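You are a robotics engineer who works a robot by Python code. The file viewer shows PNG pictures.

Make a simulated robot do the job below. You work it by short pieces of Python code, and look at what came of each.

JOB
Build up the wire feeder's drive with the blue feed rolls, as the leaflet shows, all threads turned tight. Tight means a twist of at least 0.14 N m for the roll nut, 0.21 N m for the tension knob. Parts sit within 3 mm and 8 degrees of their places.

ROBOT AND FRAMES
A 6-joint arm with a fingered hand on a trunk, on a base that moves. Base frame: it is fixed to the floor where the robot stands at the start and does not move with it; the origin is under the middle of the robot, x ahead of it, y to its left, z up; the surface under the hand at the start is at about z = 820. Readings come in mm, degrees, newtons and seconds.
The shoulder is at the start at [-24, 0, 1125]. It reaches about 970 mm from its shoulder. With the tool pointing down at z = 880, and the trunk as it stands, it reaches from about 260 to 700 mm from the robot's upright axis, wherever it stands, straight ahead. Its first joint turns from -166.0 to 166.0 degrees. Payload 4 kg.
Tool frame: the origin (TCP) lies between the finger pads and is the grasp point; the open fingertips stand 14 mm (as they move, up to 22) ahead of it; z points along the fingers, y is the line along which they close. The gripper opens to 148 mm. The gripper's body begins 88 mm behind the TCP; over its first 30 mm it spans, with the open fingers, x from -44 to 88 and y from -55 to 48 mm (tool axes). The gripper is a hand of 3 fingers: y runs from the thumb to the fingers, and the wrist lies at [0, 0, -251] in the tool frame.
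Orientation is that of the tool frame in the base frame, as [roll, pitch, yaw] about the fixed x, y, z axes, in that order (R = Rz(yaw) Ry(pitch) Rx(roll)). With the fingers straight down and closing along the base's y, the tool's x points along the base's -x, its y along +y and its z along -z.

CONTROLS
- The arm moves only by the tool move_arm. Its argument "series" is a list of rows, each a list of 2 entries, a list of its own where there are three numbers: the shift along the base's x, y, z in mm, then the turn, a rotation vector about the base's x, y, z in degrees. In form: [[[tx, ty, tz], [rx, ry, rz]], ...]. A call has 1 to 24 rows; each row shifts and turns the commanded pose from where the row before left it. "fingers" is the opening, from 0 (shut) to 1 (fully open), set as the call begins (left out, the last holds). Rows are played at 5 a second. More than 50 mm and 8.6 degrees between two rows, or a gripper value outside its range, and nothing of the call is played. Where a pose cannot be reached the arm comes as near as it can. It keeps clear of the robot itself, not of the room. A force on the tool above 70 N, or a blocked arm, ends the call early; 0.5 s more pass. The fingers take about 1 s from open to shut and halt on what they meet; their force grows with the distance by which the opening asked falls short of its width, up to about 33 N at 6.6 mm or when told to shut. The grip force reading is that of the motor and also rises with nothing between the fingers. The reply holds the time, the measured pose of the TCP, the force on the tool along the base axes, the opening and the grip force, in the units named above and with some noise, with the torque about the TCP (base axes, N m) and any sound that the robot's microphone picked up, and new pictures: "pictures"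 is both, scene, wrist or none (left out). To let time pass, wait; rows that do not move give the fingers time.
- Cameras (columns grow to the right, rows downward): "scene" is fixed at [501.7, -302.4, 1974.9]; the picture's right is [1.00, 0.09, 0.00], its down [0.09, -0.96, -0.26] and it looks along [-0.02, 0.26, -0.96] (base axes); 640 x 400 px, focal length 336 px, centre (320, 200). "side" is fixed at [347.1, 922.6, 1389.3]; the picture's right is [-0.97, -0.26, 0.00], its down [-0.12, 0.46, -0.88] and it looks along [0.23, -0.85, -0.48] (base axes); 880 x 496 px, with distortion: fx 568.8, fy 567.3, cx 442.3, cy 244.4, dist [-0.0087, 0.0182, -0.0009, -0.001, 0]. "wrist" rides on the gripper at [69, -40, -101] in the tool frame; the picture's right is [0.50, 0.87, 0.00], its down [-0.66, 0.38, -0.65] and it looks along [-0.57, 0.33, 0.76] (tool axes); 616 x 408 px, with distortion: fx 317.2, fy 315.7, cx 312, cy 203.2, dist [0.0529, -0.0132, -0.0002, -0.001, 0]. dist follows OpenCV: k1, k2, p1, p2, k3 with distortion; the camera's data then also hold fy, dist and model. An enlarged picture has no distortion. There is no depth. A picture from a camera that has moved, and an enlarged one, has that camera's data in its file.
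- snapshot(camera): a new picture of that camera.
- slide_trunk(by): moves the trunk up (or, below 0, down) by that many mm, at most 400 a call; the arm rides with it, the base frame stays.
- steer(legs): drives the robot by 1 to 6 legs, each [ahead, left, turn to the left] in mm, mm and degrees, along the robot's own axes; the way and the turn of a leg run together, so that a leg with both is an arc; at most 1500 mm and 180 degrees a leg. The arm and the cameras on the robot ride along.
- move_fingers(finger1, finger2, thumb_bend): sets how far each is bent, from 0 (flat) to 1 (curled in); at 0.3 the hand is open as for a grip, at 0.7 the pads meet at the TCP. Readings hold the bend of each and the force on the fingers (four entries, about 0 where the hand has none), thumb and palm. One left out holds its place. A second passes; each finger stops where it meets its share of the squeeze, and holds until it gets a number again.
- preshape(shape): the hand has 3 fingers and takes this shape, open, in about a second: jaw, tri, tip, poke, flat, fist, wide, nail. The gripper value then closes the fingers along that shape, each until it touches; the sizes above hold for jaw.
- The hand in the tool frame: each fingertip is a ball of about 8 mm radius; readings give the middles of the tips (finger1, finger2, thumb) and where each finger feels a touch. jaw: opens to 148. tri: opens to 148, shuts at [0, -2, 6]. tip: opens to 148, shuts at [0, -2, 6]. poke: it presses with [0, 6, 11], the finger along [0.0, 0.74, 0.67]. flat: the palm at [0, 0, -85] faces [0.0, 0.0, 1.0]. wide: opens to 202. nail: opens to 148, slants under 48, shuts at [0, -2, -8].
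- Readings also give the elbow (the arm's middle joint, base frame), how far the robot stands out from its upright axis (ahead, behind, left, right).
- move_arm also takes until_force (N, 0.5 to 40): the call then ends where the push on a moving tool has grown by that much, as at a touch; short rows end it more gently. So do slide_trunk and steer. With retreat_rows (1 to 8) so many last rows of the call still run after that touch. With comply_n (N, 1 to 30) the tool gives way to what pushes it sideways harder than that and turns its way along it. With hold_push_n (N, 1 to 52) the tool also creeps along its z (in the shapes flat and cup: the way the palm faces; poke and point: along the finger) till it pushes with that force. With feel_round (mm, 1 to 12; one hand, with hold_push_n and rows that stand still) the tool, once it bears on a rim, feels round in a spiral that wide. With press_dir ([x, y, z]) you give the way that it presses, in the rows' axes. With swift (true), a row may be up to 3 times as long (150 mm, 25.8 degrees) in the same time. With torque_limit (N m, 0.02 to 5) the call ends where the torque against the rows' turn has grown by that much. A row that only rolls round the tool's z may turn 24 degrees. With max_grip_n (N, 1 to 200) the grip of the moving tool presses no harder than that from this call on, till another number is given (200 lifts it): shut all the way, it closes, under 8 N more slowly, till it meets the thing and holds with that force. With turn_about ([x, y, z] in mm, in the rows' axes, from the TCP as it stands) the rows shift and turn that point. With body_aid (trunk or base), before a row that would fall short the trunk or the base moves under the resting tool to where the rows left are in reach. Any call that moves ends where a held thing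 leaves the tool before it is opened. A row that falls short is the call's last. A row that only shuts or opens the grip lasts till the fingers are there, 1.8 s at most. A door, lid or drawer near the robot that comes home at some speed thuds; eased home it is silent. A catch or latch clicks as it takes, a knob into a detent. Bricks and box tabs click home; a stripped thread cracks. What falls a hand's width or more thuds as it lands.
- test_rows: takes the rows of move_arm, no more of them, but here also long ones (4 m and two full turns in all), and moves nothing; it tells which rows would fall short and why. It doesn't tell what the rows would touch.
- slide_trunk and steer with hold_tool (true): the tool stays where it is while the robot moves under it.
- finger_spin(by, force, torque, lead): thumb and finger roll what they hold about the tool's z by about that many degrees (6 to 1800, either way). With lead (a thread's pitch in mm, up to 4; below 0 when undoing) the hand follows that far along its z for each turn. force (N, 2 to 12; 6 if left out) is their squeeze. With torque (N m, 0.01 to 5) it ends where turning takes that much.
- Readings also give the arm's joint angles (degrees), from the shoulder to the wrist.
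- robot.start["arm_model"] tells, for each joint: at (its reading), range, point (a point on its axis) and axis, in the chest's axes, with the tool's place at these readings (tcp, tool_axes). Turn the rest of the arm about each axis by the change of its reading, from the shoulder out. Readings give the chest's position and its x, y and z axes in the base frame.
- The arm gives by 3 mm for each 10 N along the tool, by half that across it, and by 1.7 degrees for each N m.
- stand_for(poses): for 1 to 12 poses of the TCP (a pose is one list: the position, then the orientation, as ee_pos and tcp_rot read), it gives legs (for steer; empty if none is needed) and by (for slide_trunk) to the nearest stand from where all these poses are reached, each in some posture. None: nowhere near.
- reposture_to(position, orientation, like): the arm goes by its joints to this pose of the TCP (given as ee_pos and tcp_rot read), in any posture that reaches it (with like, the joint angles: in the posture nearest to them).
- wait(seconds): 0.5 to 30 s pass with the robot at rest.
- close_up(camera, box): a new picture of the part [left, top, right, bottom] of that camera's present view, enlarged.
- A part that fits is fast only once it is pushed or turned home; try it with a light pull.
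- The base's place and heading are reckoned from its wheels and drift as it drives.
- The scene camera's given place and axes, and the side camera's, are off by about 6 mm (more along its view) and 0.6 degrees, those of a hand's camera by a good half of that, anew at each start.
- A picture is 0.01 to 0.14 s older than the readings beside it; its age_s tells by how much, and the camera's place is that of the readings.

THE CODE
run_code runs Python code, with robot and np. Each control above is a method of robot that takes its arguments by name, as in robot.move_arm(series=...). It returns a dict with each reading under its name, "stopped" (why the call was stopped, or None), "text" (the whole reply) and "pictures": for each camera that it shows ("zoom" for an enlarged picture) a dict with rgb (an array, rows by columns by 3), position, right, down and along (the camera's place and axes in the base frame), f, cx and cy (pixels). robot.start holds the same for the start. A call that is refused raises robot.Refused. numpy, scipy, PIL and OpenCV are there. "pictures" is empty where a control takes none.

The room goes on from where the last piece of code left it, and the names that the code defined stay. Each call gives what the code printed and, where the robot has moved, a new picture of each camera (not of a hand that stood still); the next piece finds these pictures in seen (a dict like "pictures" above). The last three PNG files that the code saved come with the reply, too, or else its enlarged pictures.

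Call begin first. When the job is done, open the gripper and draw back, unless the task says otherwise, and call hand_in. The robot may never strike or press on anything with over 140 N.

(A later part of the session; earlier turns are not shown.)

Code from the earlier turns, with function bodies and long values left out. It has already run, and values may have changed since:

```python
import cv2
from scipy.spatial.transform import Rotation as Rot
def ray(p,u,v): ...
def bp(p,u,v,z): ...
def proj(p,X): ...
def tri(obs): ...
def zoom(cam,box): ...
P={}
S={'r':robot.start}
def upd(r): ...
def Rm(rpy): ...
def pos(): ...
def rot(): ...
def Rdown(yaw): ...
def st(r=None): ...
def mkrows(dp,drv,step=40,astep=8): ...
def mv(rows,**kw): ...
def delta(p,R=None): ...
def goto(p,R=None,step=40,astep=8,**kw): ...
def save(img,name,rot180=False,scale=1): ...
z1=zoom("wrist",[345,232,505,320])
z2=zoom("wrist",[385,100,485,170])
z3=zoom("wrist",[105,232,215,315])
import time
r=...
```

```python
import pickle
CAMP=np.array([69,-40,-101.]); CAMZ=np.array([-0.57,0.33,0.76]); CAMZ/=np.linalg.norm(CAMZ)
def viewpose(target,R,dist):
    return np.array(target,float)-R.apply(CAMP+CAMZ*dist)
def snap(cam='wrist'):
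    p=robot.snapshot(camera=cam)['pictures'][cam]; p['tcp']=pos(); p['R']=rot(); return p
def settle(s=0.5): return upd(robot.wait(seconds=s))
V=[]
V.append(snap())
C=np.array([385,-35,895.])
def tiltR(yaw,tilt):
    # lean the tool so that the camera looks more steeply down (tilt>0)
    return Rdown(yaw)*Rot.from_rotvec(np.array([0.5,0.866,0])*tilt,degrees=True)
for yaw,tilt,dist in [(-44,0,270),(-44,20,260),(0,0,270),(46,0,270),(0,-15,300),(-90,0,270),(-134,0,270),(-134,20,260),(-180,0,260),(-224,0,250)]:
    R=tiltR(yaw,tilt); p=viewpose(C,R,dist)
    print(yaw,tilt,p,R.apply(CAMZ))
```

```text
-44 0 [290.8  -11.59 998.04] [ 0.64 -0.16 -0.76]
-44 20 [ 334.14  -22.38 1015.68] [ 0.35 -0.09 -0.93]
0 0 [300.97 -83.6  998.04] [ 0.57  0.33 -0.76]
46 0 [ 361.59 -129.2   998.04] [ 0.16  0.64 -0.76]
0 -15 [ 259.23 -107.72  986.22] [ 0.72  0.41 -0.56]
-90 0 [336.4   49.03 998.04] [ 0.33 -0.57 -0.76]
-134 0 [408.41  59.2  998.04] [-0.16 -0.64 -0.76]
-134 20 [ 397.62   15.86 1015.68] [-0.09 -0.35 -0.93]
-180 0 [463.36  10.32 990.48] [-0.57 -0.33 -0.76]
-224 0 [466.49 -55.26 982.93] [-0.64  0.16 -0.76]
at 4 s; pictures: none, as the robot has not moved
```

```python
def goyaw(p,yaw,R=None,**kw):
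    # go to p, taking the way round in yaw that stays in the wrist's range
    y0=S.get('yaw',0)
    p0=pos(); n=int(np.ceil(abs(yaw-y0)/100))
    for i in range(1,n):
        r=goto(p0+(np.array(p)-p0)*i/n,Rdown(y0+(yaw-y0)*i/n),**kw)
        if r['stopped']: return r
    r=goto(p,R if R is not None else Rdown(yaw),**kw); S['yaw']=yaw
    return r
S['yaw']=-44
def shot():
    settle(0.5)
    a=snap(); z=zoom('wrist',[154,102,462,306]); z['tcp']=pos(); z['R']=rot()
    return a,z
V=[]
V.append(shot())
for yaw,tilt,dist in [(-44,20,260),(-44,0,270),(0,-15,300),(46,0,270),(0,0,270),(-90,0,270),(-134,0,270),(-134,20,260),(-180,0,270),(-224,0,265)]:
    R=tiltR(yaw,tilt); p=viewpose(C,R,dist)
    dp,drv=delta(p,R); t=robot.test_rows(series=mkrows(dp,drv))['text']
    if not t.startswith('every row'):
        print(yaw,tilt,'skip',t); continue
    r=goyaw(p,yaw,R); V.append(shot()); st()
    if r['stopped']: break
def mosaic(ims,cols,name,scale=1):
    h=max(i.shape[0] for i in ims);w=max(i.shape[1] for i in ims);rows=(len(ims)+cols-1)//cols
    M=np.zeros((rows*h,cols*w,3),np.uint8)
    for k,i in enumerate(ims): M[k//cols*h:k//cols*h+i.shape[0],k%cols*w:k%cols*w+i.shape[1]]=i
    save(M,name,scale=scale)
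mosaic([v[1]['rgb'] for v in V],3,'m.png')
```

```text
t 6.4 pos [332.9, -20.0, 1016.7] rot [-169.9, -17.1, 134.8] F [-0.3, -0.2, 0.2] T [-0.01, 0.0, -0.02] w 148.1 gf 0.1 stop None
t 7.9 pos [291.0, -12.7, 996.7] rot [179.7, -0.2, 135.9] F [0.3, 0.8, -0.1] T [-0.01, 0.01, 0.0] w 148.1 gf 0.0 stop None
t 10.0 pos [258.7, -107.9, 988.9] rot [172.6, 13.1, 178.9] F [0.5, 0.3, 0.5] T [-0.01, 0.03, 0.0] w 148.1 gf 0.0 stop None
t 12.4 pos [361.7, -128.3, 996.2] rot [-180.0, 0.0, -134.1] F [0.2, -0.8, 0.8] T [0.0, -0.01, 0.01] w 148.1 gf 0.0 stop None
t 14.5 pos [302.8, -84.2, 998.0] rot [-179.9, -0.1, -179.9] F [0.0, 0.5, 0.2] T [-0.01, 0.03, 0.02] w 148.1 gf 0.0 stop None
t 17.7 pos [335.6, 49.1, 998.8] rot [-180.0, 0.2, 89.9] F [-0.4, -0.4, -0.2] T [-0.03, -0.01, -0.01] w 148.1 gf 0.1 stop None
t 19.9 pos [407.4, 59.5, 997.0] rot [179.8, 0.1, 46.2] F [-0.1, -0.1, -0.2] T [-0.02, 0.02, -0.01] w 148.1 gf 0.0 stop None
t 21.4 pos [400.0, 16.2, 1014.8] rot [-169.6, -17.3, 44.5] F [-0.1, 0.1, 0.5] T [0.01, 0.0, 0.03] w 148.1 gf 0.1 stop None
t 23.6 pos [468.3, 11.8, 998.4] rot [-179.9, -0.1, 0.0] F [0.6, 0.1, 0.9] T [0.0, -0.02, 0.01] w 148.1 gf 0.1 stop None
t 25.7 pos [473.5, -57.2, 995.3] rot [179.9, -0.2, -44.2] F [-0.1, -1.0, -1.0] T [-0.02, -0.03, -0.04] w 148.1 gf 0.1 stop None
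at 26 s; pictures: scene, wrist, side, m.png
```

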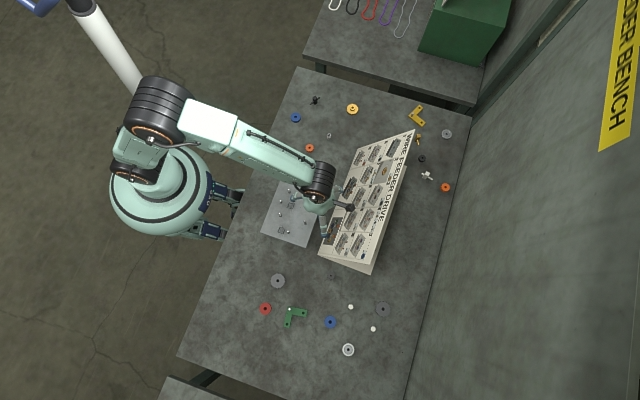

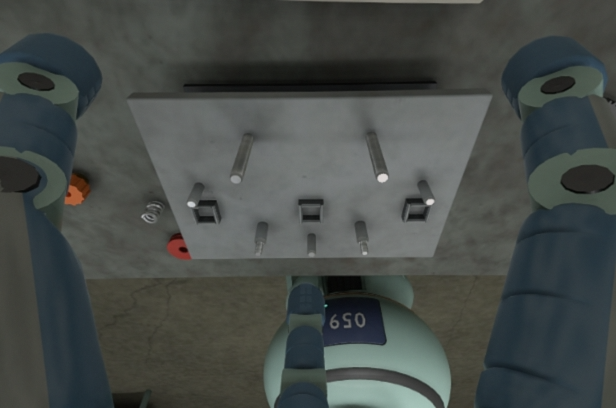

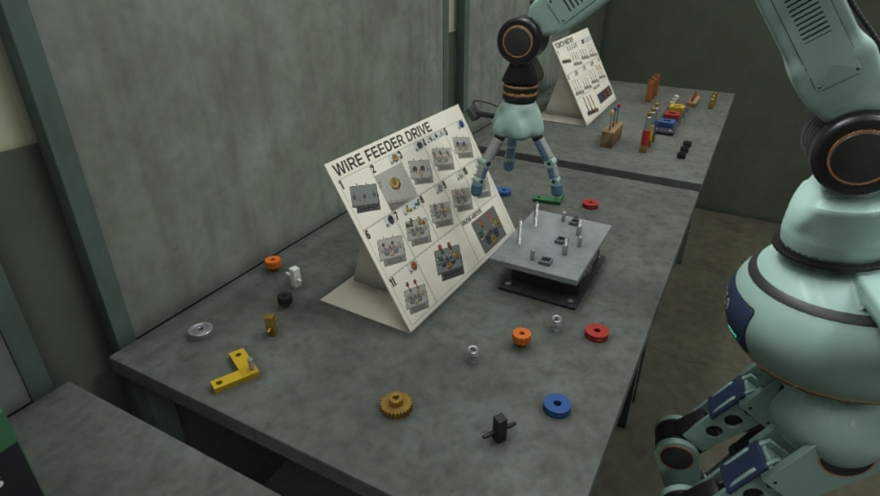

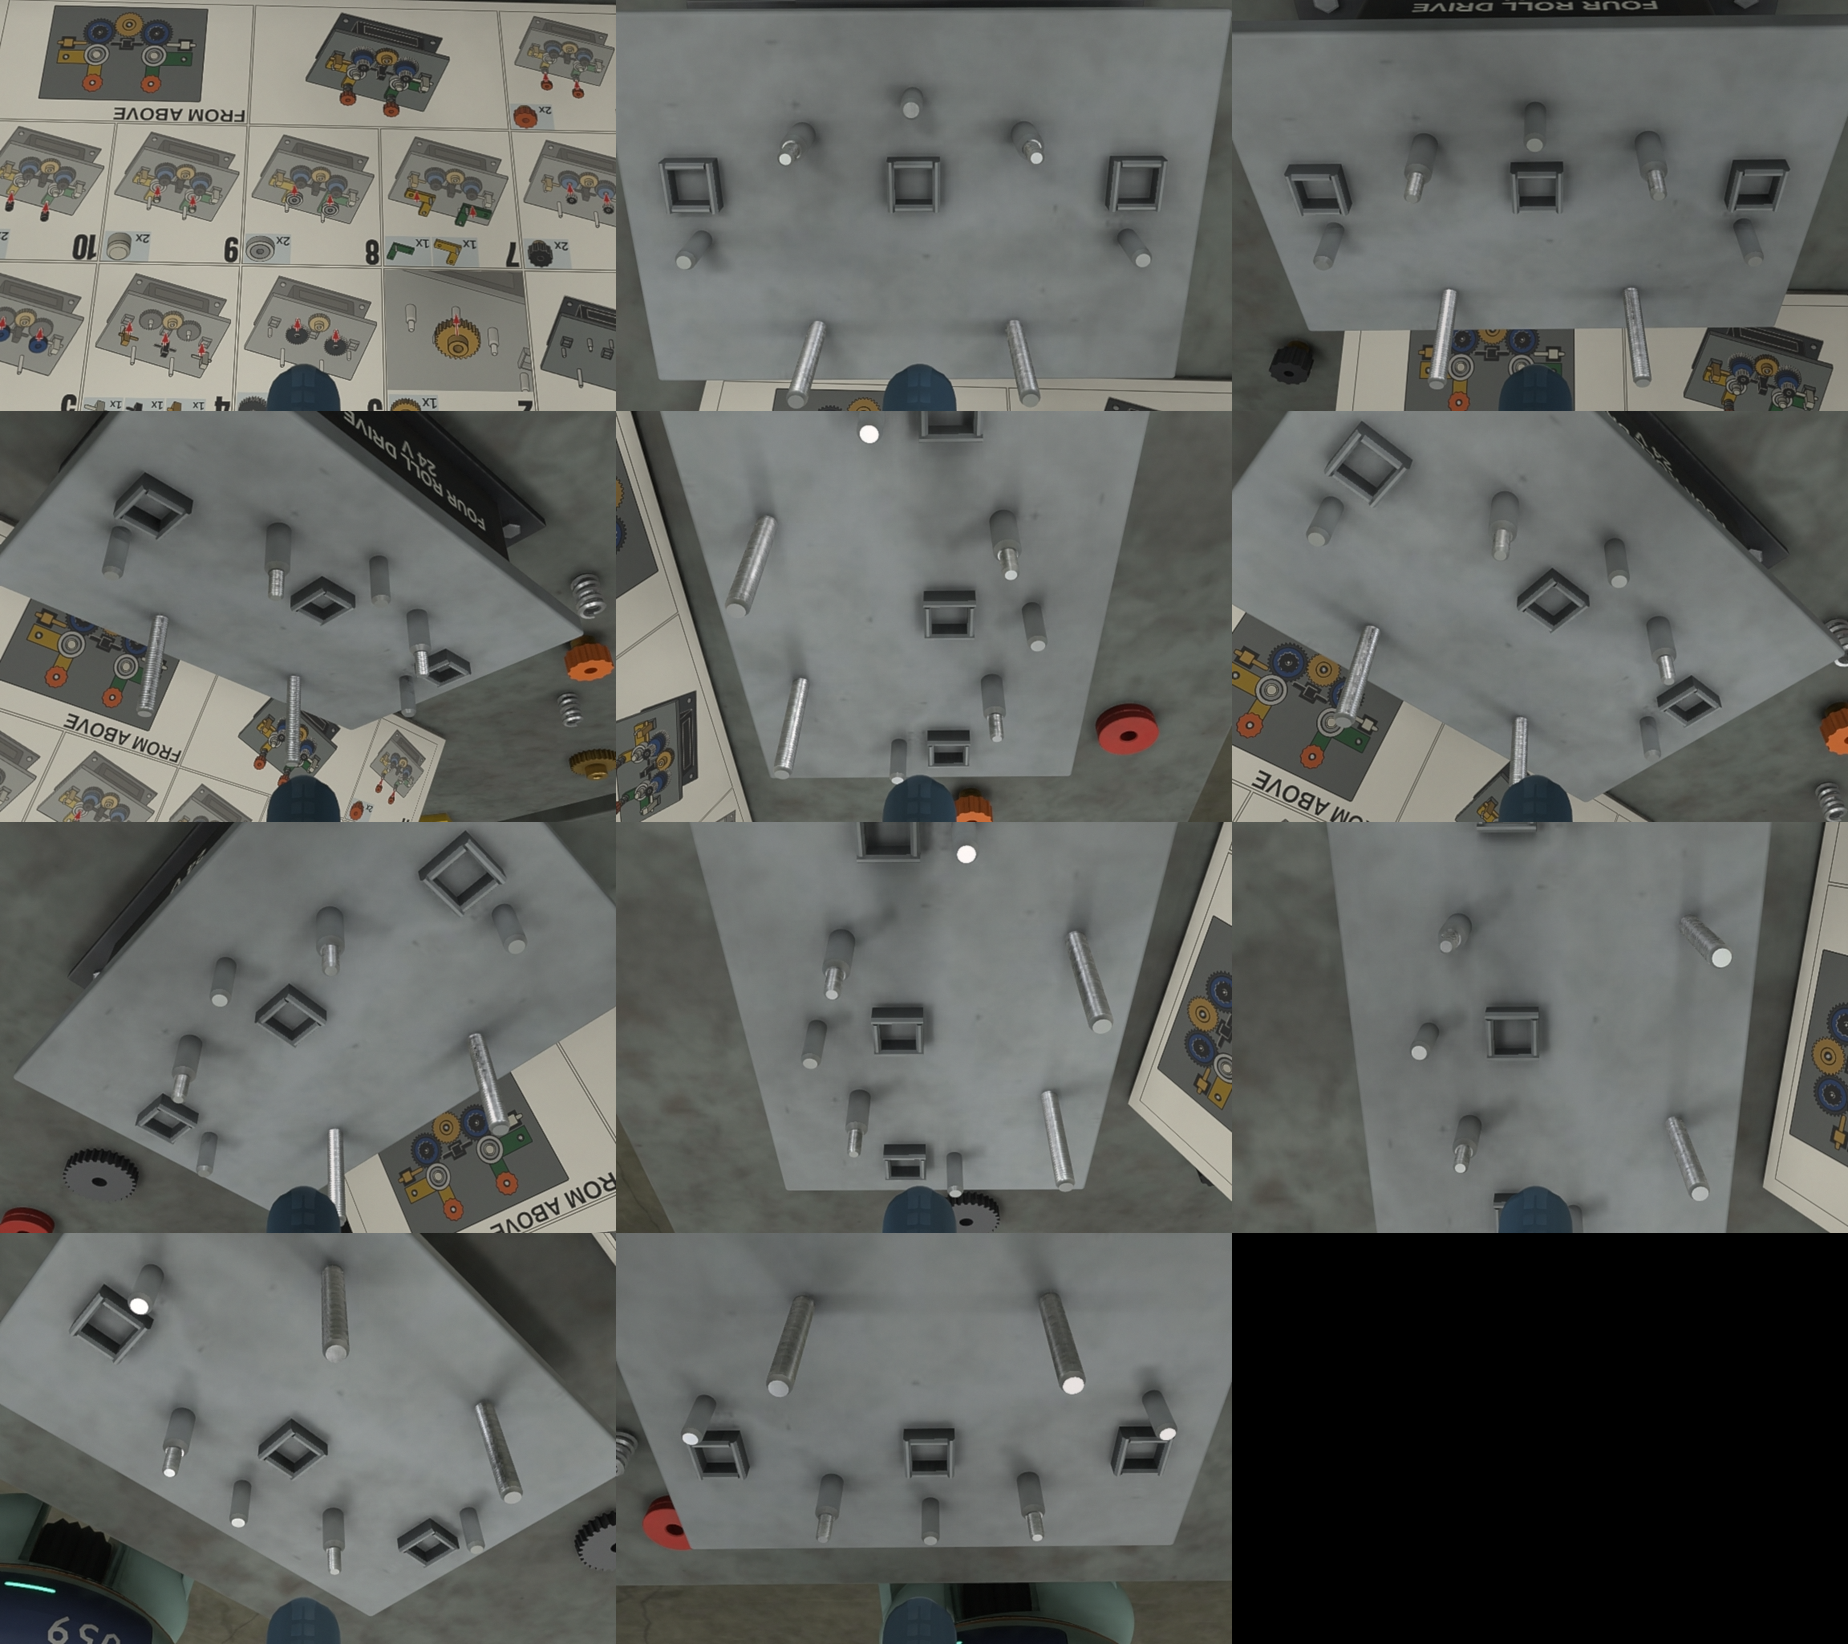

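```python
from scipy.optimize import least_squares
OBS={1:dict(A=(911,109),RR=(785,159),RL=(1036,158),PR=(683,261),PL=(1143,259),SR=(797,400),SL=(1030,399)),
2:dict(A=(1534,145),RR=(1414,197),RL=(1658,195),PR=(1323,263),PL=(1754,260),SR=(1437,383),SL=(1643,381)),
3:dict(A=(380,598),RR=(276,595),RL=(423,672),PR=(114,573),PL=(408,712),SR=(145,711),SL=(292,762)),
4:dict(PR=(869,434),RR=(1011,574),A=(1038,646),RL=(997,737),SR=(736,609),SL=(782,774),PL=(897,779)),
5:dict(PR=(1317,538),RR=(1501,555),A=(1619,581),RL=(1668,678),SR=(1346,722),PL=(1652,754)),
6:dict(PL=(516,946),RL=(331,971),A=(220,999),RR=(179,1098),PR=(206,1169),SL=(500,1129)),
7:dict(PL=(966,854),RL=(832,994),A=(811,1063),RR=(854,1153),SL=(1102,1026),SR=(1066,1186),PR=(955,1192)),
8:dict(RL=(1446,946),A=(1419,1053),RR=(1460,1168),SL=(1721,957),SR=(1700,1193)),
9:dict(PL=(139,1306),RL=(169,1472),A=(238,1522),RR=(334,1570),SL=(336,1353),SR=(512,1497),PR=(476,1549)),
10:dict(PL=(690,1438),PR=(1168,1434),SL=(778,1388),SR=(1073,1385),RL=(825,1537),A=(930,1540),RR=(1037,1537))}
OB={k:{n:(u-616*(k%3),v-411*(k//3)) for n,(u,v) in d.items()} for k,d in OBS.items()}
def corr(p,h):
    # h: offset (camera axes) and rotation vector (deg, camera axes)
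    M=np.stack([p['right'],p['down'],p['along']],1)
    U,_,Vt=np.linalg.svd(M);M=U@Vt
    M2=M@Rot.from_rotvec(h[3:6],degrees=True).as_matrix()
    q=dict(p); q['position']=np.array(p['position'])+M@h[:3]; q['right'],q['down'],q['along']=M2.T
    return q
names=['A','RL','RR','PL','PR','SL','SR']
X0=np.array([tri([(V[k][1],*OB[k][n]) for k in OB if n in OB[k]])[0] for n in names])
def res(x):
    h=x[:6];X=x[6:].reshape(-1,3);o=[]
    for k in OB:
        q=corr(V[k][1],h)
        for n,uv in OB[k].items(): o+=list(proj(q,X[names.index(n)])[0]-uv)
    return np.array(o+list(h[:3]/4)+list(h[3:]/0.5))
x0=np.r_[np.zeros(6),X0.ravel()]
s=least_squares(res,x0)
print(np.std(res(x0)),np.std(s.fun)); print(s.x[:6]); 
cov=np.linalg.inv(s.jac.T@s.jac)*np.var(s.fun); print(np.sqrt(np.diag(cov))[:9])
for n,X in zip(names,s.x[6:].reshape(-1,3)): print(n,X)
i=0
for k in OB:
    m=len(OB[k]); print(k,s.fun[i:i+2*m].reshape(-1,2).mean(0),s.fun[i:i+2*m].reshape(-1,2).std(0)); i+=2*m
print({k:v for k,v in V[1][1].items() if k!='rgb'})
for k in range(11):
    p=V[k][1]; print(p['R'].inv().apply(p['position']-p['tcp']),p['R'].inv().apply(p['along'])*100)
```

```text
5.045288840237558 1.9380522191323517
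[ 3.9  -3.27  5.29 -0.2  -0.15  0.02]
[1.39 0.82 5.94 0.18 0.3  0.39 1.02 0.5  0.85]
A [342.03 -26.55 909.26]
RL [366.35  12.14 920.12]
RR [345.98 -71.89 920.29]
PL [420.5   45.91 909.16]
PR [ 378.59 -126.44  909.05]
SL [452.26  -7.98 937.51]
SR [431.82 -92.42 937.26]
1 [1.43 0.09] [0.73 0.61]
2 [-1.7  -1.75] [1.02 0.58]
3 [-0.15  1.89] [1.01 1.13]
4 [-1.99 -0.22] [0.43 0.78]
5 [0.52 2.2 ] [0.77 1.07]
6 [-0.72 -0.86] [1.76 1.24]
7 [-0.65 -4.45] [0.45 0.67]
8 [-1.27  0.58] [0.49 0.81]
9 [3.49 1.76] [0.65 0.51]
10 [0.52 1.11] [0.95 0.58]
{'position': array([ 294.3,  -12. , 1138. ]), 'right': array([0.24, 0.97, 0.  ]), 'down': array([ 0.91, -0.22,  0.36]), 'along': array([ 0.35, -0.08, -0.93]), 'f': 639.1, 'cx': 315.3, 'cy': 203.6, 'age_s': 0.052, 'tcp': array([ 332.9,  -20. , 1016.7]), 'R': Rotation.from_matrix(array([[-0.67,  0.66, -0.33],
                            [ 0.68,  0.73,  0.08],
                            [ 0.29, -0.17, -0.94]]))}
[ 69.94 -38.93 -99.5 ] [-56.74  32.91  75.49]
[  67.09  -40.05 -100.81] [-56.58  32.78  75.65]
[  68.15  -38.29 -101.16] [-56.69  32.45  75.71]
[ 68.43 -40.43 -99.37] [-56.5   32.88  75.67]
[  69.37  -40.07 -100.3 ] [-56.63  32.57  75.72]
[  71.04  -40.05 -100.01] [-56.66  32.72  75.62]
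[ 67.69 -39.32 -99.14] [-56.55  32.79  75.68]
[  70.09  -38.49 -101.66] [-56.7   32.79  75.56]
[  67.54  -39.98 -101.08] [-56.45  32.78  75.75]
[ 69.17 -41.57 -99.61] [-56.67  32.79  75.59]
[ 70.31 -41.63 -99.93] [-56.66  32.64  75.65]
at 26 s; pictures: none, as the robot has not moved
```

```python
Mn=np.mean([V[k][1]['R'].inv().as_matrix()@np.stack([V[k][1]['right'],V[k][1]['down'],V[k][1]['along']],1) for k in range(11)],0)
U,_,Vt=np.linalg.svd(Mn);Mn=U@Vt;print(Mn)
def fromtcp(p):
    q=dict(p); q['position']=p['tcp']+p['R'].apply(CAMP); q['right'],q['down'],q['along']=(p['R'].as_matrix()@Mn).T; return q
def res2(x,f):
    h=x[:6];X=x[6:].reshape(-1,3);o=[]
    for k in OB:
        q=corr(f(V[k][1]),h)
        for n,uv in OB[k].items(): o+=list(proj(q,X[names.index(n)])[0]-uv)
    return np.array(o+list(h[:3]/4)+list(h[3:]/0.5))
s2=least_squares(res2,x0,args=(fromtcp,))
print(np.std(s2.fun)); print(s2.x[:6])
for n,X in zip(names,s2.x[6:].reshape(-1,3)): print(n,X)
i=0
for k in OB:
    m=len(OB[k]); print(k,s2.fun[i:i+2*m].reshape(-1,2).mean(0),s2.fun[i:i+2*m].reshape(-1,2).std(0)); i+=2*m
for k in range(11):
    print(V[k][0]['position'],V[k][1]['position'],fromtcp(V[k][1])['position']-V[k][1]['position'])
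```

```text
[[ 0.5  -0.65 -0.57]
 [ 0.87  0.38  0.33]
 [-0.   -0.65  0.76]]
1.769061167229634
[ 0.06 -2.2  -3.16 -0.42  0.64 -0.95]
A [340.38 -27.26 913.78]
RL [364.33  12.84 924.79]
RR [345.44 -73.52 925.17]
PL [418.67  48.57 913.8 ]
PR [ 379.99 -128.48  914.01]
SL [452.37  -5.93 942.66]
SR [433.47 -92.71 942.77]
1 [ 0.01 -0.01] [0.63 0.55]
2 [-0.63  1.54] [0.94 0.68]
3 [-0.56  1.97] [1.09 1.51]
4 [-0.84 -1.26] [0.57 0.91]
5 [ 3.88 -1.77] [1.09 1.19]
6 [-1.41 -0.43] [0.71 0.91]
7 [ 3.18 -0.61] [0.61 0.53]
8 [-2.61  1.06] [0.28 0.81]
9 [-0.26  0.99] [0.64 0.89]
10 [-1.06 -1.51] [0.76 0.65]
[ 364.    60.9 1240.2] [ 364.    60.9 1240.2] [-0.06 -1.42  1.5 ]
[ 294.3  -12.  1138. ] [ 294.3  -12.  1138. ] [-1.19  1.32  0.73]
[ 215.3    6.6 1097.9] [ 215.3    6.6 1097.9] [-1.8  -0.63 -0.17]
[ 169.9 -159.1 1064.3] [ 169.9 -159.1 1064.3] [-0.93  0.24  1.5 ]
[ 342.2 -206.  1096.5] [ 342.2 -206.  1096.5] [0.21 0.31 0.7 ]
[ 232.  -124.2 1098.2] [ 232.  -124.2 1098.2] [2.05 0.06 0.99]
[ 296.4  117.2 1097.7] [ 296.4  117.2 1097.7] [-0.68  1.32  1.86]
[ 428.   137.1 1098.4] [ 428.   137.1 1098.4] [-1.85  0.26 -0.66]
[ 408.6   54.2 1136.7] [ 408.6   54.2 1136.7] [0.99 1.02 0.36]
[ 537.3   53.2 1098.2] [ 537.3   53.2 1098.2] [-0.18 -1.58  1.39]
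[ 552.8  -76.  1095.4] [ 552.8  -76.  1095.4] [-2.08 -0.26  1.07]
at 26 s; pictures: none, as the robot has not moved
```

```python
seq=[(-44,20,260),(-44,0,270),(0,-15,300),(46,0,270),(0,0,270),(-90,0,270),(-134,0,270),(-134,20,260),(-180,0,270),(-224,0,265)]
cp=[np.array([440,40,1140.])];cR=[Rdown(-44)]
for k,(yaw,tilt,dist) in enumerate(seq):
    R=tiltR(yaw,tilt); p=viewpose(C,R,dist)
    cp.append(cp[-1]+p-V[k][1]['tcp']); cR.append(R*V[k][1]['R'].inv()*cR[-1])
for k in range(11):
    v=V[k][1]; v['cp']=cp[k]; v['cR']=cR[k]
    M=np.stack([v['right'],v['down'],v['along']],1)
    print(k,v['tcp']-cp[k],(v['R']*cR[k].inv()).as_rotvec(degrees=True),'| cam',v['position']-cp[k]-cR[k].apply(CAMP),Rot.from_matrix(M@(cR[k].as_matrix()@Mn).T).as_rotvec(degrees=True))
def fromcmd(p):
    q=dict(p); q['position']=p['cp']+p['cR'].apply(CAMP); q['right'],q['down'],q['along']=(p['cR'].as_matrix()@Mn).T; return q
s3=least_squares(res2,x0,args=(fromcmd,))
print(np.std(s3.fun)); print(s3.x[:6])
for n,X in zip(names,s3.x[6:].reshape(-1,3)): print(n,X)
i=0
for k in OB:
    m=len(OB[k]); print(k,s3.fun[i:i+2*m].reshape(-1,2).mean(0),s3.fun[i:i+2*m].reshape(-1,2).std(0)); i+=2*m
```

```text
0 [0.7 0.3 0.2] [ 0.06  0.35 -0.1 ] | cam [ 1.42  1.74 -0.8 ] [ 0.09  0.2  -0.09]
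1 [-0.54  2.68  1.22] [0.08 0.13 0.22] | cam [0.89 1.03 0.59] [0.12 0.13 0.23]
2 [-0.33  1.57 -0.12] [0.37 0.08 0.12] | cam [1.57 1.39 0.27] [0.2  0.19 0.09]
3 [-0.87  1.39  2.56] [-0.06  0.15 -0.08] | cam [0.19 1.35 1.34] [-0.05  0.18  0.03]
4 [-0.75  2.29  0.71] [-0.15  0.04 -0.18] | cam [-1.14  2.31  0.23] [-0.2   0.09 -0.35]
5 [1.08 1.69 0.67] [-0.18  0.24 -0.08] | cam [-0.61  2.04  0.09] [-0.17  0.22 -0.11]
6 [0.28 1.76 1.43] [ 0.04  0.18 -0.18] | cam [ 1.49  0.5  -0.26] [ 0.06  0.18 -0.12]
7 [-0.74  2.05  0.39] [-0.06  0.03  0.02] | cam [1.13 1.91 0.96] [-0.13  0.04  0.02]
8 [ 1.64  2.39 -0.49] [0.05 0.03 0.11] | cam [ 0.64  1.29 -0.82] [ 0.12 -0.03  0.21]
9 [ 0.91  0.59 -0.13] [ 0.18 -0.09  0.09] | cam [ 0.86  1.96 -1.28] [ 0.09 -0.09  0.02]
10 [-1.61  1.02  0.91] [-0.15 -0.27 -0.11] | cam [-0.05  1.39  0.25] [-0.08 -0.3  -0.11]
1.5236293443397304
[ 4.56 -3.67 13.81 -0.28 -0.26  0.08]
A [342.92 -28.25 909.08]
RL [366.49   9.18 919.57]
RR [346.69 -72.19 919.74]
PL [418.84  41.77 909.12]
PR [ 378.33 -125.03  909.  ]
SL [449.48 -10.6  936.38]
SR [429.62 -92.33 936.41]
1 [1.24 1.21] [0.8  0.46]
2 [-0.07 -0.91] [0.93 0.41]
3 [-0.06  2.82] [1.25 1.39]
4 [-0.52 -0.52] [0.79 0.89]
5 [ 1.05 -1.05] [0.93 1.1 ]
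6 [-2.81  0.74] [0.97 0.79]
7 [-0.12 -0.78] [0.22 0.24]
8 [-0.98 -0.13] [0.5  0.92]
9 [ 1.95 -1.84] [0.57 0.63]
10 [-0.23  0.34] [0.83 1.13]
at 26 s; pictures: none, as the robot has not moved
```

```python
CMD={'p':cp[-1].copy(),'R':cR[-1]}
def mv(rows,**kw):
    kw.setdefault('pictures','none')
    r=None
    for i in range(0,len(rows),24):
        rr=rows[i:i+24]
        r=upd(robot.move_arm(series=rr,**kw))
        for a,b in rr:
            CMD['p']=CMD['p']+np.array(a); CMD['R']=Rot.from_rotvec(b,degrees=True)*CMD['R']
        if r['stopped']: print('STOPPED',r['stopped']); break
    return r
def dev(tag=''):
    p=snap()
    print(tag,pos()-CMD['p'],(rot()*CMD['R'].inv()).as_rotvec(degrees=True),'cam',p['position']-CMD['p']-CMD['R'].apply(CAMP)); return p
ims=[]
for d in [[0,0,0],[0,0,0],[0,0,0.3],[0,0,0.3],[0,0,1],[0,0,1],[0,0,3],[0,0,3],[0,0,10],[0,0,10],[-10,0,0],[-10,0,0],[10,0,0],[10,0,0],[0,0,-10],[0,0,-10]]:
    mv([[d,[0,0,0]]]); a=pos()-CMD['p']; settle(); ims.append(dev(str(d)+str(a)))
```

```text
[0, 0, 0][-1.61  1.02  0.91] [-1.61  1.02  0.91] [-0.15 -0.27 -0.11] cam [-0.05  1.39  0.25]
[0, 0, 0][-1.61  1.02  0.91] [-1.61  1.02  0.91] [-0.15 -0.27 -0.11] cam [-0.05  1.39  0.25]
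[0, 0, 0.3][-1.61  1.02  0.61] [-1.61  1.02  0.61] [-0.15 -0.27 -0.11] cam [-0.05  1.39 -0.05]
[0, 0, 0.3][0.09 0.72 0.51] [0.09 0.62 0.61] [-0.15 -0.27 -0.11] cam [-1.05  0.49  0.15]
[0, 0, 1][-0.71  0.82  0.41] [-0.61  0.82  0.31] [-0.15 -0.27 -0.11] cam [-0.95  2.19  0.25]
[0, 0, 1][-0.71  1.72  0.01] [-0.61  1.62 -0.09] [-0.15 -0.27 -0.11] cam [-0.05  0.79 -1.15]
[0, 0, 3][0.29 1.02 0.11] [0.39 1.02 0.11] [-0.15 -0.27 -0.11] cam [-1.35  2.39 -0.75]
[0, 0, 3][0.39 1.72 0.11] [0.49 1.72 0.11] [-0.15 -0.27 -0.11] cam [-0.25  0.49  0.75]
[0, 0, 10][-1.21  1.92  1.31] [-0.81  1.82  1.11] [-0.15 -0.27 -0.11] cam [ 0.15  0.29 -0.45]
[0, 0, 10][-0.91  0.62 -0.49] [-0.81  0.62 -0.79] [-0.15 -0.27 -0.11] cam [ 0.65  0.89 -0.05]
[-10, 0, 0][0.99 1.52 0.71] [1.29 1.42 0.61] [-0.15 -0.27 -0.11] cam [ 0.15  0.89 -0.35]
[-10, 0, 0][-0.51  1.32  0.01] [-0.41  1.62 -0.39] [-0.15 -0.27 -0.11] cam [ 0.25  1.99 -0.45]
[10, 0, 0][-0.91  1.02  0.31] [-1.31  1.02  0.31] [-0.15 -0.27 -0.11] cam [-0.65  2.39  0.05]
[10, 0, 0][ 1.39  1.92 -0.89] [ 0.89  1.82 -0.89] [-0.15 -0.27 -0.11] cam [0.05 1.39 0.15]
[0, 0, -10][ 0.29  1.12 -1.49] [ 0.39  1.12 -1.09] [-0.08 -0.2  -0.11] cam [ 0.95  1.09 -1.05]
[0, 0, -10][0.09 1.62 1.01] [-0.31  1.62  1.21] [-0.15 -0.27 -0.11] cam [ 0.05  1.89 -0.35]
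at 42 s; pictures: scene, wrist, side
```

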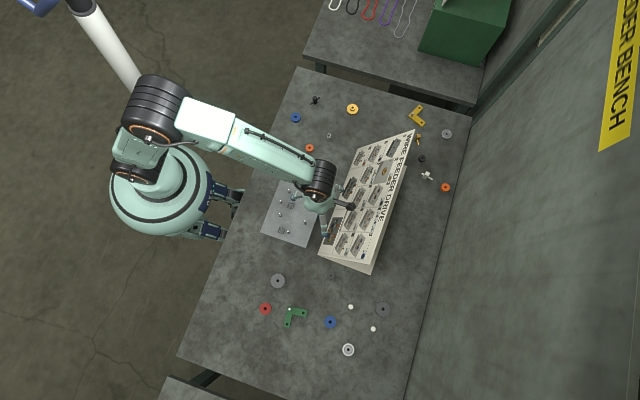

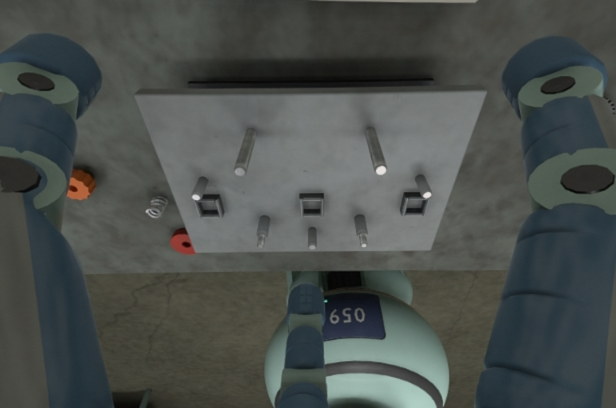

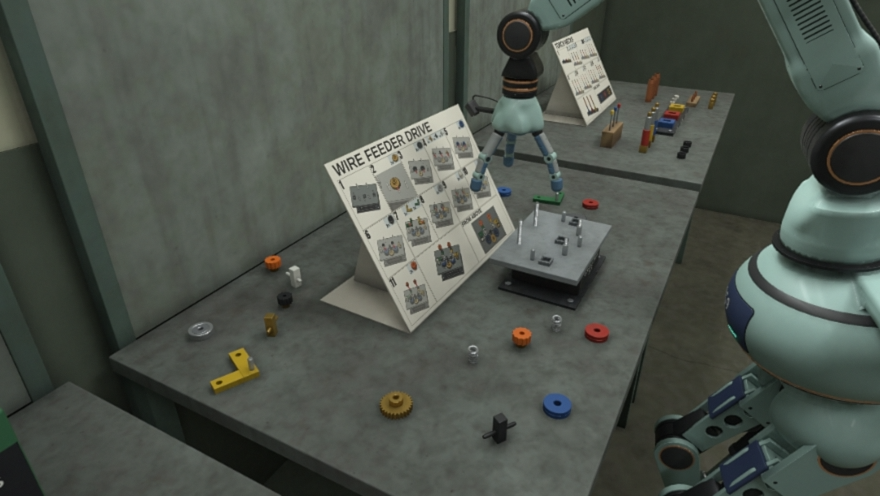

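```python
CMD['p']=CMD['p']+np.array([-0.1,1.3,0.0])
for v in V: v[1]['cp']=v[1]['cp']+np.array([-0.1,1.3,0.0])
def delta(p,R=None):
    dp=np.array(p,float)-CMD['p']
    drv=(R*CMD['R'].inv()).as_rotvec(degrees=True) if R is not None else np.zeros(3)
    return dp,drv
def stamp(z):
    z['tcp']=pos(); z['R']=rot(); z['cp']=CMD['p'].copy(); z['cR']=CMD['R']; return z
def snap(cam='wrist'): return stamp(robot.snapshot(camera=cam)['pictures'][cam])
def wz(box): return stamp(zoom('wrist',box))
def shot():
    settle(0.5); return snap(),wz([154,102,462,306])
def camM(p):
    M=np.stack([p['right'],p['down'],p['along']],1); U,_,Vt=np.linalg.svd(M); return U@Vt
def mix(w,wr):
    def f(p):
        Rc=Rot.from_matrix(camM(p)@Mn.T)
        Rr=Rot.concatenate([Rc,p['R'],p['cR']]).mean(weights=np.array(wr)+1e-9)
        t=w[0]*(p['position']-Rr.apply(CAMP))+w[1]*p['tcp']+w[2]*p['cp']
        q=dict(p); q['position']=t+Rr.apply(CAMP); q['right'],q['down'],q['along']=(Rr.as_matrix()@Mn).T; return q
    return f
for w,wr in [((0,0,1),(1,1,0)),((0,0,1),(1,0,0)),((0,0,1),(0,1,0)),((0,0,1),(1,1,1)),((.33,.33,.34),(1,1,0)),((.5,.5,0),(1,1,0)),((.2,.2,.6),(1,1,0))]:
    f=mix(w,wr); Q={k:f(V[k][1]) for k in OB}
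    s3=least_squares(res2,x0,args=(lambda p:Q[[k for k in OB if V[k][1] is p][0]],))
    print(w,wr,np.std(s3.fun),s3.x[:6])
goyaw([350,-20,1060],-44)
for p in [[350,-20,1060],[300,70,1000],[265,-90,1000],[290,-10,1090],[330,-20,965]]:
    goto(p,Rdown(-44)); settle(); a=snap()
    c=proj(a,[385,-35,900])[0]; c=np.clip(c,[154,102],[462,306])
    V.append((a,wz([c[0]-154,c[1]-102,c[0]+154,c[1]+102]))); print(pos()-CMD['p'])
mosaic([v[1]['rgb'] for v in V[11:]],3,'m.png')
```

```text
(0, 0, 1) (1, 1, 0) 1.5627550623581354 [ 3.71 -4.04 12.62 -0.4  -0.06 -0.23]
(0, 0, 1) (1, 0, 0) 1.6022290538916637 [ 4.06 -4.   11.58 -0.4  -0.14 -0.15]
(0, 0, 1) (0, 1, 0) 1.5484785615572247 [ 3.37 -4.09 13.31 -0.39  0.01 -0.31]
(0, 0, 1) (1, 1, 1) 1.5096640635379805 [ 3.96 -3.9  13.61 -0.35 -0.12 -0.13]
(0.33, 0.33, 0.34) (1, 1, 0) 1.3722111244164814 [ 2.15 -3.   10.96 -0.32  0.22 -0.48]
(0.5, 0.5, 0) (1, 1, 0) 1.4499963157970754 [ 1.46 -2.54  7.67 -0.28  0.35 -0.58]
(0.2, 0.2, 0.6) (1, 1, 0) 1.3946308605292992 [ 2.73 -3.39 12.39 -0.35  0.12 -0.39]
[ 0.8  0.2 -1.1]
[-1.   0.1 -1.4]
[0.4 1.  0.2]
[-1.3  0.8  0.1]
[-0.1 -1.1 -0.9]
at 55 s; pictures: scene, wrist, side, m.png
```

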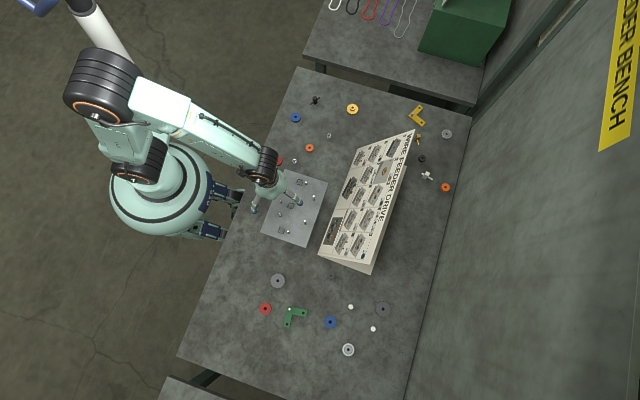

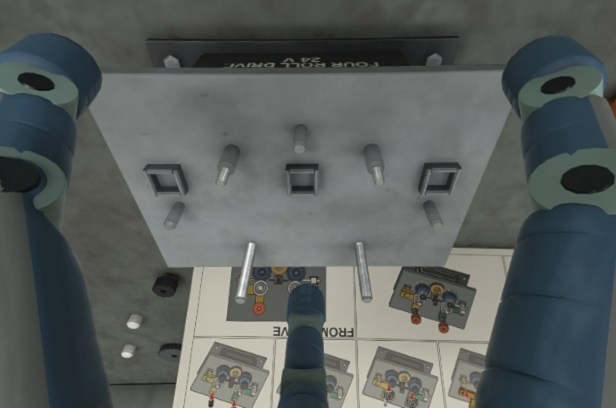

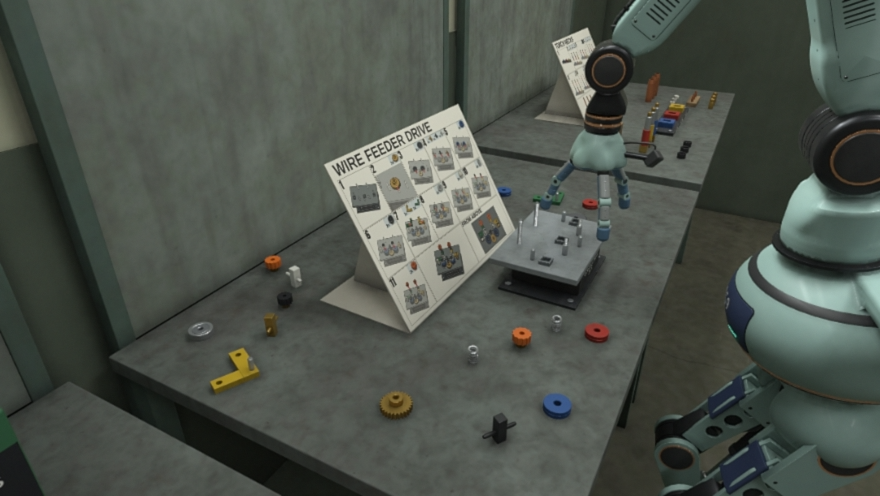

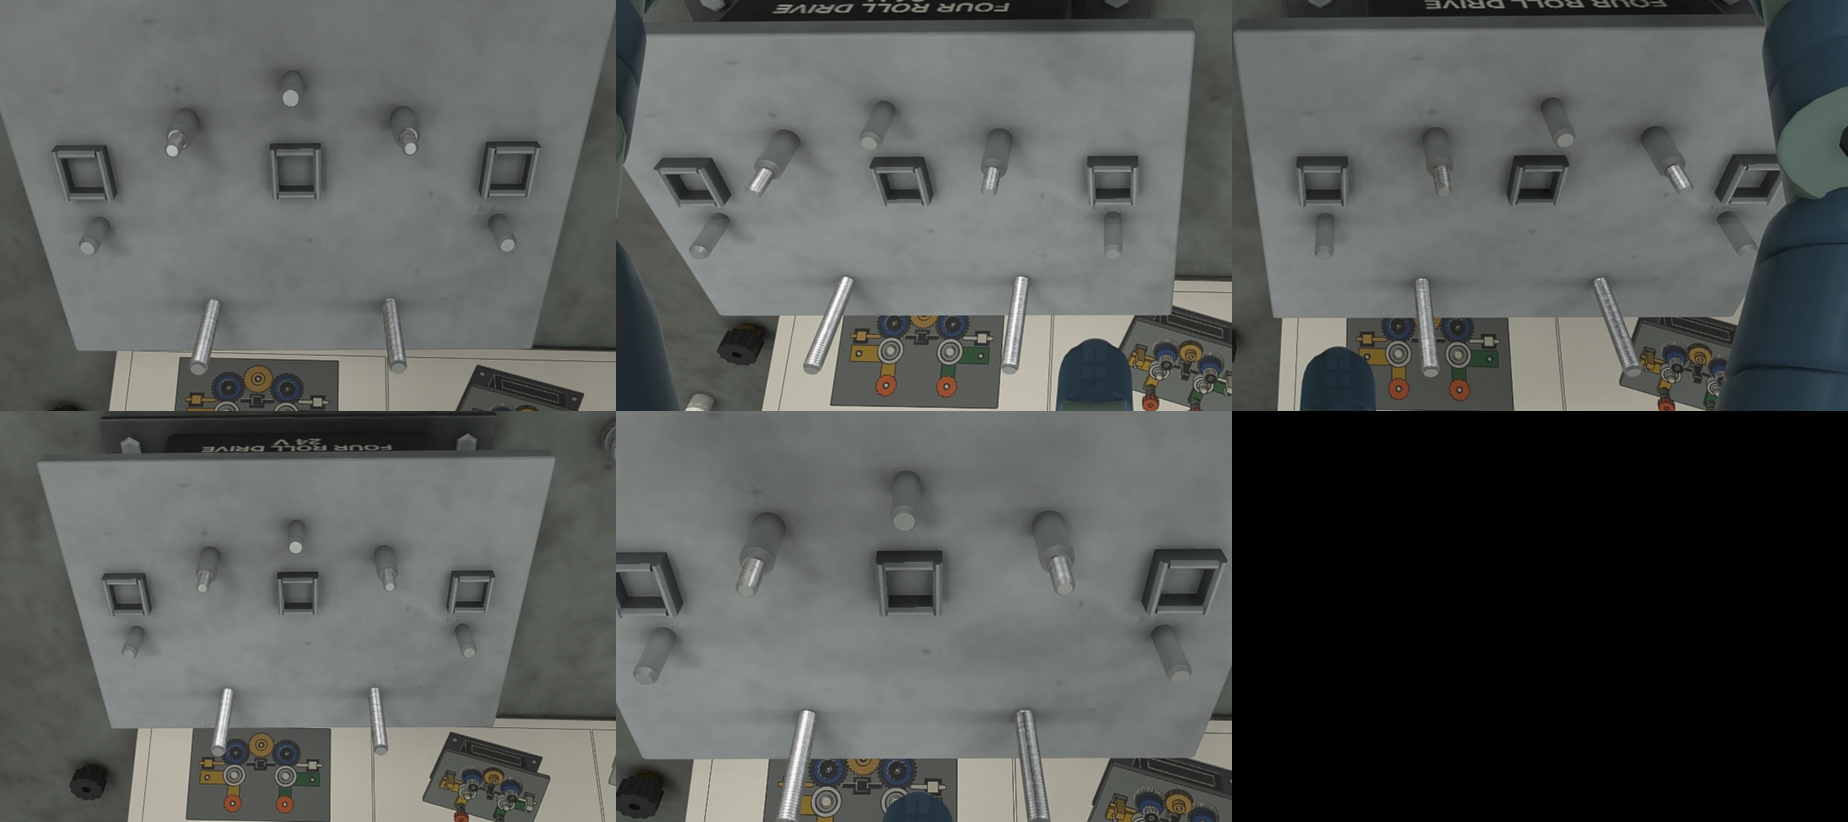

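```python
O2={11:dict(A=(291,98),RR=(172,150),RL=(411,148),PR=(87,247),PL=(508,245),SR=(197,369),SL=(399,367)),
12:dict(A=(869,144),RR=(754,193),RL=(988,192),PR=(698,253),PL=(1113,252),SR=(812,369),SL=(1010,368)),
13:dict(A=(1566,141),RR=(1444,192),RL=(1686,189),PR=(1324,252),SR=(1430,372),SL=(1634,372)),
14:dict(A=(296,547),RR=(202,588),RL=(390,587),PR=(129,653),PL=(470,652),SR=(218,750),SL=(381,749)),
15:dict(A=(904,521),RR=(745,591),RL=(1065,589),PR=(645,677),PL=(1181,676))}
for k,d in O2.items(): OB[k]={n:(u-616*((k-11)%3),v-411*((k-11)//3)) for n,(u,v) in d.items()}
def resQ(x,Q):
    h=x[:6];X=x[6:].reshape(-1,3);o=[]
    for k in OB:
        q=corr(Q[k],h)
        for n,uv in OB[k].items(): o+=list(proj(q,X[names.index(n)])[0]-uv)
    return np.array(o+list(h[:3]/3*2)+list(h[3:]/0.35*2))
for w,wr in [((0,0,1),(1,1,0)),((0,0,1),(0,0,1)),((1,0,0),(1,0,0)),((0,1,0),(0,1,0)),((.5,.5,0),(1,1,0)),((.33,.33,.34),(1,1,0)),((.25,.25,.5),(1,1,1))]:
    f=mix(w,wr); Q={k:f(V[k][1]) for k in OB}
    s3=least_squares(resQ,x0,args=(Q,))
    X=s3.x[6:].reshape(-1,3)
    print(w,wr,round(np.std(s3.fun),2),s3.x[:6],np.linalg.norm(X[3]-X[4]).round(1),X[0])
i=0
for k in OB:
    m=len(OB[k]); print(k,s3.fun[i:i+2*m].reshape(-1,2).mean(0),s3.fun[i:i+2*m].reshape(-1,2).std(0)); i+=2*m
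print(X)
```

```text
(0, 0, 1) (1, 1, 0) 1.65 [ 3.66 -2.77  6.1  -0.11 -0.02  0.  ] 176.8 [341.81 -26.78 909.79]
(0, 0, 1) (0, 0, 1) 1.8 [ 4.54 -2.49  5.21  0.04 -0.26 -0.1 ] 177.4 [341.69 -26.56 909.89]
(1, 0, 0) (1, 0, 0) 1.77 [ 2.77 -3.03  7.34 -0.16  0.08 -0.15] 176.0 [342.35 -26.66 909.26]
(0, 1, 0) (0, 1, 0) 1.85 [ 3.88 -0.78  4.34 -0.18 -0.18 -0.22] 175.9 [341.79 -26.92 913.69]
(0.5, 0.5, 0) (1, 1, 0) 1.38 [ 3.4  -1.92  6.   -0.17 -0.07 -0.16] 175.9 [342.1  -26.76 911.42]
(0.33, 0.33, 0.34) (1, 1, 0) 1.3 [ 3.49 -2.22  6.06 -0.15 -0.05 -0.11] 176.2 [342.   -26.77 910.87]
(0.25, 0.25, 0.5) (1, 1, 1) 1.33 [ 3.84 -2.3   5.75 -0.08 -0.13 -0.12] 176.5 [341.92 -26.68 910.62]
1 [1.23 0.83] [0.67 0.4 ]
2 [-0.5  -0.06] [0.97 0.41]
3 [0.21 3.18] [1.16 1.29]
4 [-0.95 -0.28] [0.49 0.68]
5 [1.87 0.12] [1.01 1.33]
6 [-1.38  0.22] [1.01 1.07]
7 [ 0.89 -1.59] [0.23 0.21]
8 [-1.26  0.12] [0.47 0.58]
9 [ 1.92 -0.03] [0.54 0.44]
10 [-0.33  0.19] [0.9 0.6]
11 [-0.59  0.22] [0.67 0.46]
12 [-0.61 -1.07] [0.38 0.66]
13 [-1.   -1.05] [0.63 0.99]
14 [ 0.13 -1.21] [0.4  0.74]
15 [0.08 0.38] [0.99 0.64]
[[ 341.92  -26.68  910.62]
 [ 365.97   11.93  921.43]
 [ 345.99  -71.94  921.63]
 [ 419.6    45.62  910.48]
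 [ 378.6  -126.09  910.34]
 [ 451.23   -8.09  938.67]
 [ 431.26  -92.21  938.67]]
at 55 s; pictures: none, as the robot has not moved
```

```python
from scipy import ndimage as ndi
H=np.array([3.5,-2.2,6.0,-0.15,-0.05,-0.11])
_mix3=mix((.33,.33,.34),(1,1,0)); _mix2=mix((.5,.5,0),(1,1,0))
def cam(p,usecmd=True): return corr((_mix3 if usecmd else _mix2)(p),H)
def toolcam(p):
    q=dict(p); q['position']=CAMP.copy(); q['right'],q['down'],q['along']=Mn.T; return corr(q,H)
def seg(a,b,step=2.0,trim=0.08):
    a=np.array(a,float);b=np.array(b,float);n=max(3,int(np.linalg.norm(b-a)/step)); t=np.linspace(trim,1-trim,n)[:,None]
    return a+(b-a)*t, np.tile((b-a)/np.linalg.norm(b-a),(n,1))
def segn(a,b,n,trim=0.08):
    a=np.array(a,float);b=np.array(b,float); t=np.linspace(trim,1-trim,n)[:,None]
    return a+(b-a)*t, np.tile((b-a)/np.linalg.norm(b-a),(n,1))
def circ(c,r,n=48,a0=0,a1=360):
    t=np.radians(np.linspace(a0,a1,n,endpoint=False))
    return np.array(c,float)+r*np.stack([np.cos(t),np.sin(t),0*t],1), np.stack([-np.sin(t),np.cos(t),0*t],1)
def cat(L): return np.vstack([l[0] for l in L]),np.vstack([l[1] for l in L])
def fimg(q):
    if '_f' not in q: q['_f']=ndi.gaussian_filter(q['rgb'].astype(float),(0.8,0.8,0))
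    return q['_f']
def findedges(q,Pt,T,rng,thr=2.0,mask=None):
    uv=proj(q,Pt); t=proj(q,Pt+0.1*T)-uv; t/=np.linalg.norm(t,axis=1)[:,None]+1e-12; n=np.stack([t[:,1],-t[:,0]],1)
    s=np.arange(-rng,rng+.01,0.5); im=fimg(q); Hh,W=im.shape[:2]
    prof=0
    for o in (-1,0,1):
        xy=uv[:,None]+s[None,:,None]*n[:,None]+o*t[:,None]
        prof=prof+np.stack([ndi.map_coordinates(im[...,c],[xy[...,1],xy[...,0]],order=1,mode='nearest') for c in range(3)],-1)/3
    g=np.linalg.norm(np.gradient(prof,0.5,axis=1),axis=-1)/np.sqrt(3)
    gw=g*np.exp(-0.5*(s/rng/0.9)**2)
    k=np.clip(gw.argmax(1),1,len(s)-2); i=np.arange(len(k))
    a,b,c=g[i,k-1],g[i,k],g[i,k+1]; den=a-2*b+c; off=np.clip(np.where(den<-1e-9,0.5*(a-c)/np.where(den<-1e-9,den,-1),0),-1,1)
    d=s[k]+off*0.5
    ok=(b>thr)&(k>1)&(k<len(s)-2)&(uv[:,0]>3)&(uv[:,0]<W-4)&(uv[:,1]>3)&(uv[:,1]<Hh-4)
    if mask is not None: ok&=~mask[np.clip(uv[:,1].astype(int),0,Hh-1),np.clip(uv[:,0].astype(int),0,W-1)]
    return uv+d[:,None]*n,n,ok
def efit(model,x0,views,rngs=(10,5,3),prior=None,thr=2.0,verbose=True):
    # model(x,view)->(points,tangents)
    x=np.array(x0,float)
    for rng in rngs:
        E=[findedges(q,*model(x,q),rng,thr,q.get('mask')) for q in views]
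        def f(y):
            o=[((proj(q,model(y,q)[0])-e)*n).sum(1)[ok] for q,(e,n,ok) in zip(views,E)]
            if prior is not None: o.append((y-np.array(x0))/np.array(prior))
            return np.concatenate(o)
        s=least_squares(f,x,loss='cauchy',f_scale=max(0.6,rng/6)); x=s.x
    if verbose: print('fit',x,'n',len(s.fun),'of',sum(len(e[2]) for e in E),'med',np.median(np.abs(s.fun)).round(2),'inl',(np.abs(s.fun)<1).mean().round(2))
    return x
def overlay(q,Pt,scale=2,col=(255,0,255)):
    im=cv2.resize(np.ascontiguousarray(q['rgb']),None,fx=scale,fy=scale,interpolation=cv2.INTER_CUBIC)
    for u,v in (proj(q,Pt)+0.5)*scale-0.5:
        if abs(u)<5000 and abs(v)<5000: cv2.circle(im,(int(round(u)),int(round(v))),1,col,-1)
    return im
PL={'o':np.array([399.1,-40.2,0.]),'a':-13.43}
def p2w(X,pl=None):
    pl=pl or PL
    return Rot.from_euler('z',pl['a'],degrees=True).apply(X)+pl['o']
def w2p(X,pl=None):
    pl=pl or PL
    return Rot.from_euler('z',-pl['a'],degrees=True).apply(np.array(X)-pl['o'])
Q={k:cam(V[k][1]) for k in OB}
for n,x in zip(names,X): print(n,w2p(x))
for ob in [[(14,38,51),(2,1233-1232,30)],[(14,112,316),(11,78,349),(1,44,379),(12,104,314),(15,27,347)],[(14,494,313),(11,531,346),(1,557,378),(12,555,314),(15,579,347)],[(14,555,46),(12,578,33),(10,76,316),(4,454,364)]]:
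    Xc,e=tri([(Q[k],u,v) for k,u,v in ob]); print(w2p(Xc),e)
```

```text
A [-58.76  -0.13 910.62]
RL [-44.33  43.01 921.43]
RR [-44.29 -43.21 921.63]
PL [  0.01  88.24 910.48]
PR [  0.01 -88.3  910.34]
SL [ 43.24  43.34 938.67]
SR [ 43.36 -43.11 938.67]
[ -66.82 -137.32  830.49] [[10.4, 5.6], [-13.5, -6.3]]
[  69.96 -117.07  889.44] [[0.5, -0.8], [-1.1, 0.8], [-0.6, -0.4], [0.2, 0.0], [1.1, 0.4]]
[ 69.74 117.19 889.27] [[-0.1, 0.1], [0.2, 1.8], [1.5, -1.4], [-0.8, -0.2], [-0.8, -0.9]]
[-90.15 116.82 889.25] [[0.9, -0.4], [-0.6, 0.3], [0.3, 0.0], [-0.3, -0.1]]
at 55 s; pictures: none, as the robot has not moved
```

```python
ZP=889.3
def lookat(X,half,p=None,usecmd=True):
    a=p or snap(); c=proj(cam(a,usecmd),X)[0]
    hw=max(half,52); hh=hw*408/616
    c=np.clip(c,[hw,hh],[616-hw,408-hh])
    return cam(wz([c[0]-hw,c[1]-hh,c[0]+hw,c[1]+hh]),usecmd)
def grid(q,scale=1.5,step=50):
    im=cv2.resize(np.ascontiguousarray(q['rgb']),None,fx=scale,fy=scale,interpolation=cv2.INTER_CUBIC); return im
za=lookat(p2w([-25,0,895]),52); zb=lookat(p2w([-40,43,905]),52)
goto(viewpose(p2w([-25,0,895]),tiltR(-44,30),200),tiltR(-44,30)); settle(); print(pos())
zc=lookat(p2w([-25,0,895]),52); zd=lookat(p2w([-15,88,895]),52)
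mosaic([za['rgb'],zb['rgb'],zc['rgb'],zd['rgb']],2,'m.png')
```

```text
[356.1 -29.  964.4]
at 57 s; pictures: scene, wrist, side, m.png
```

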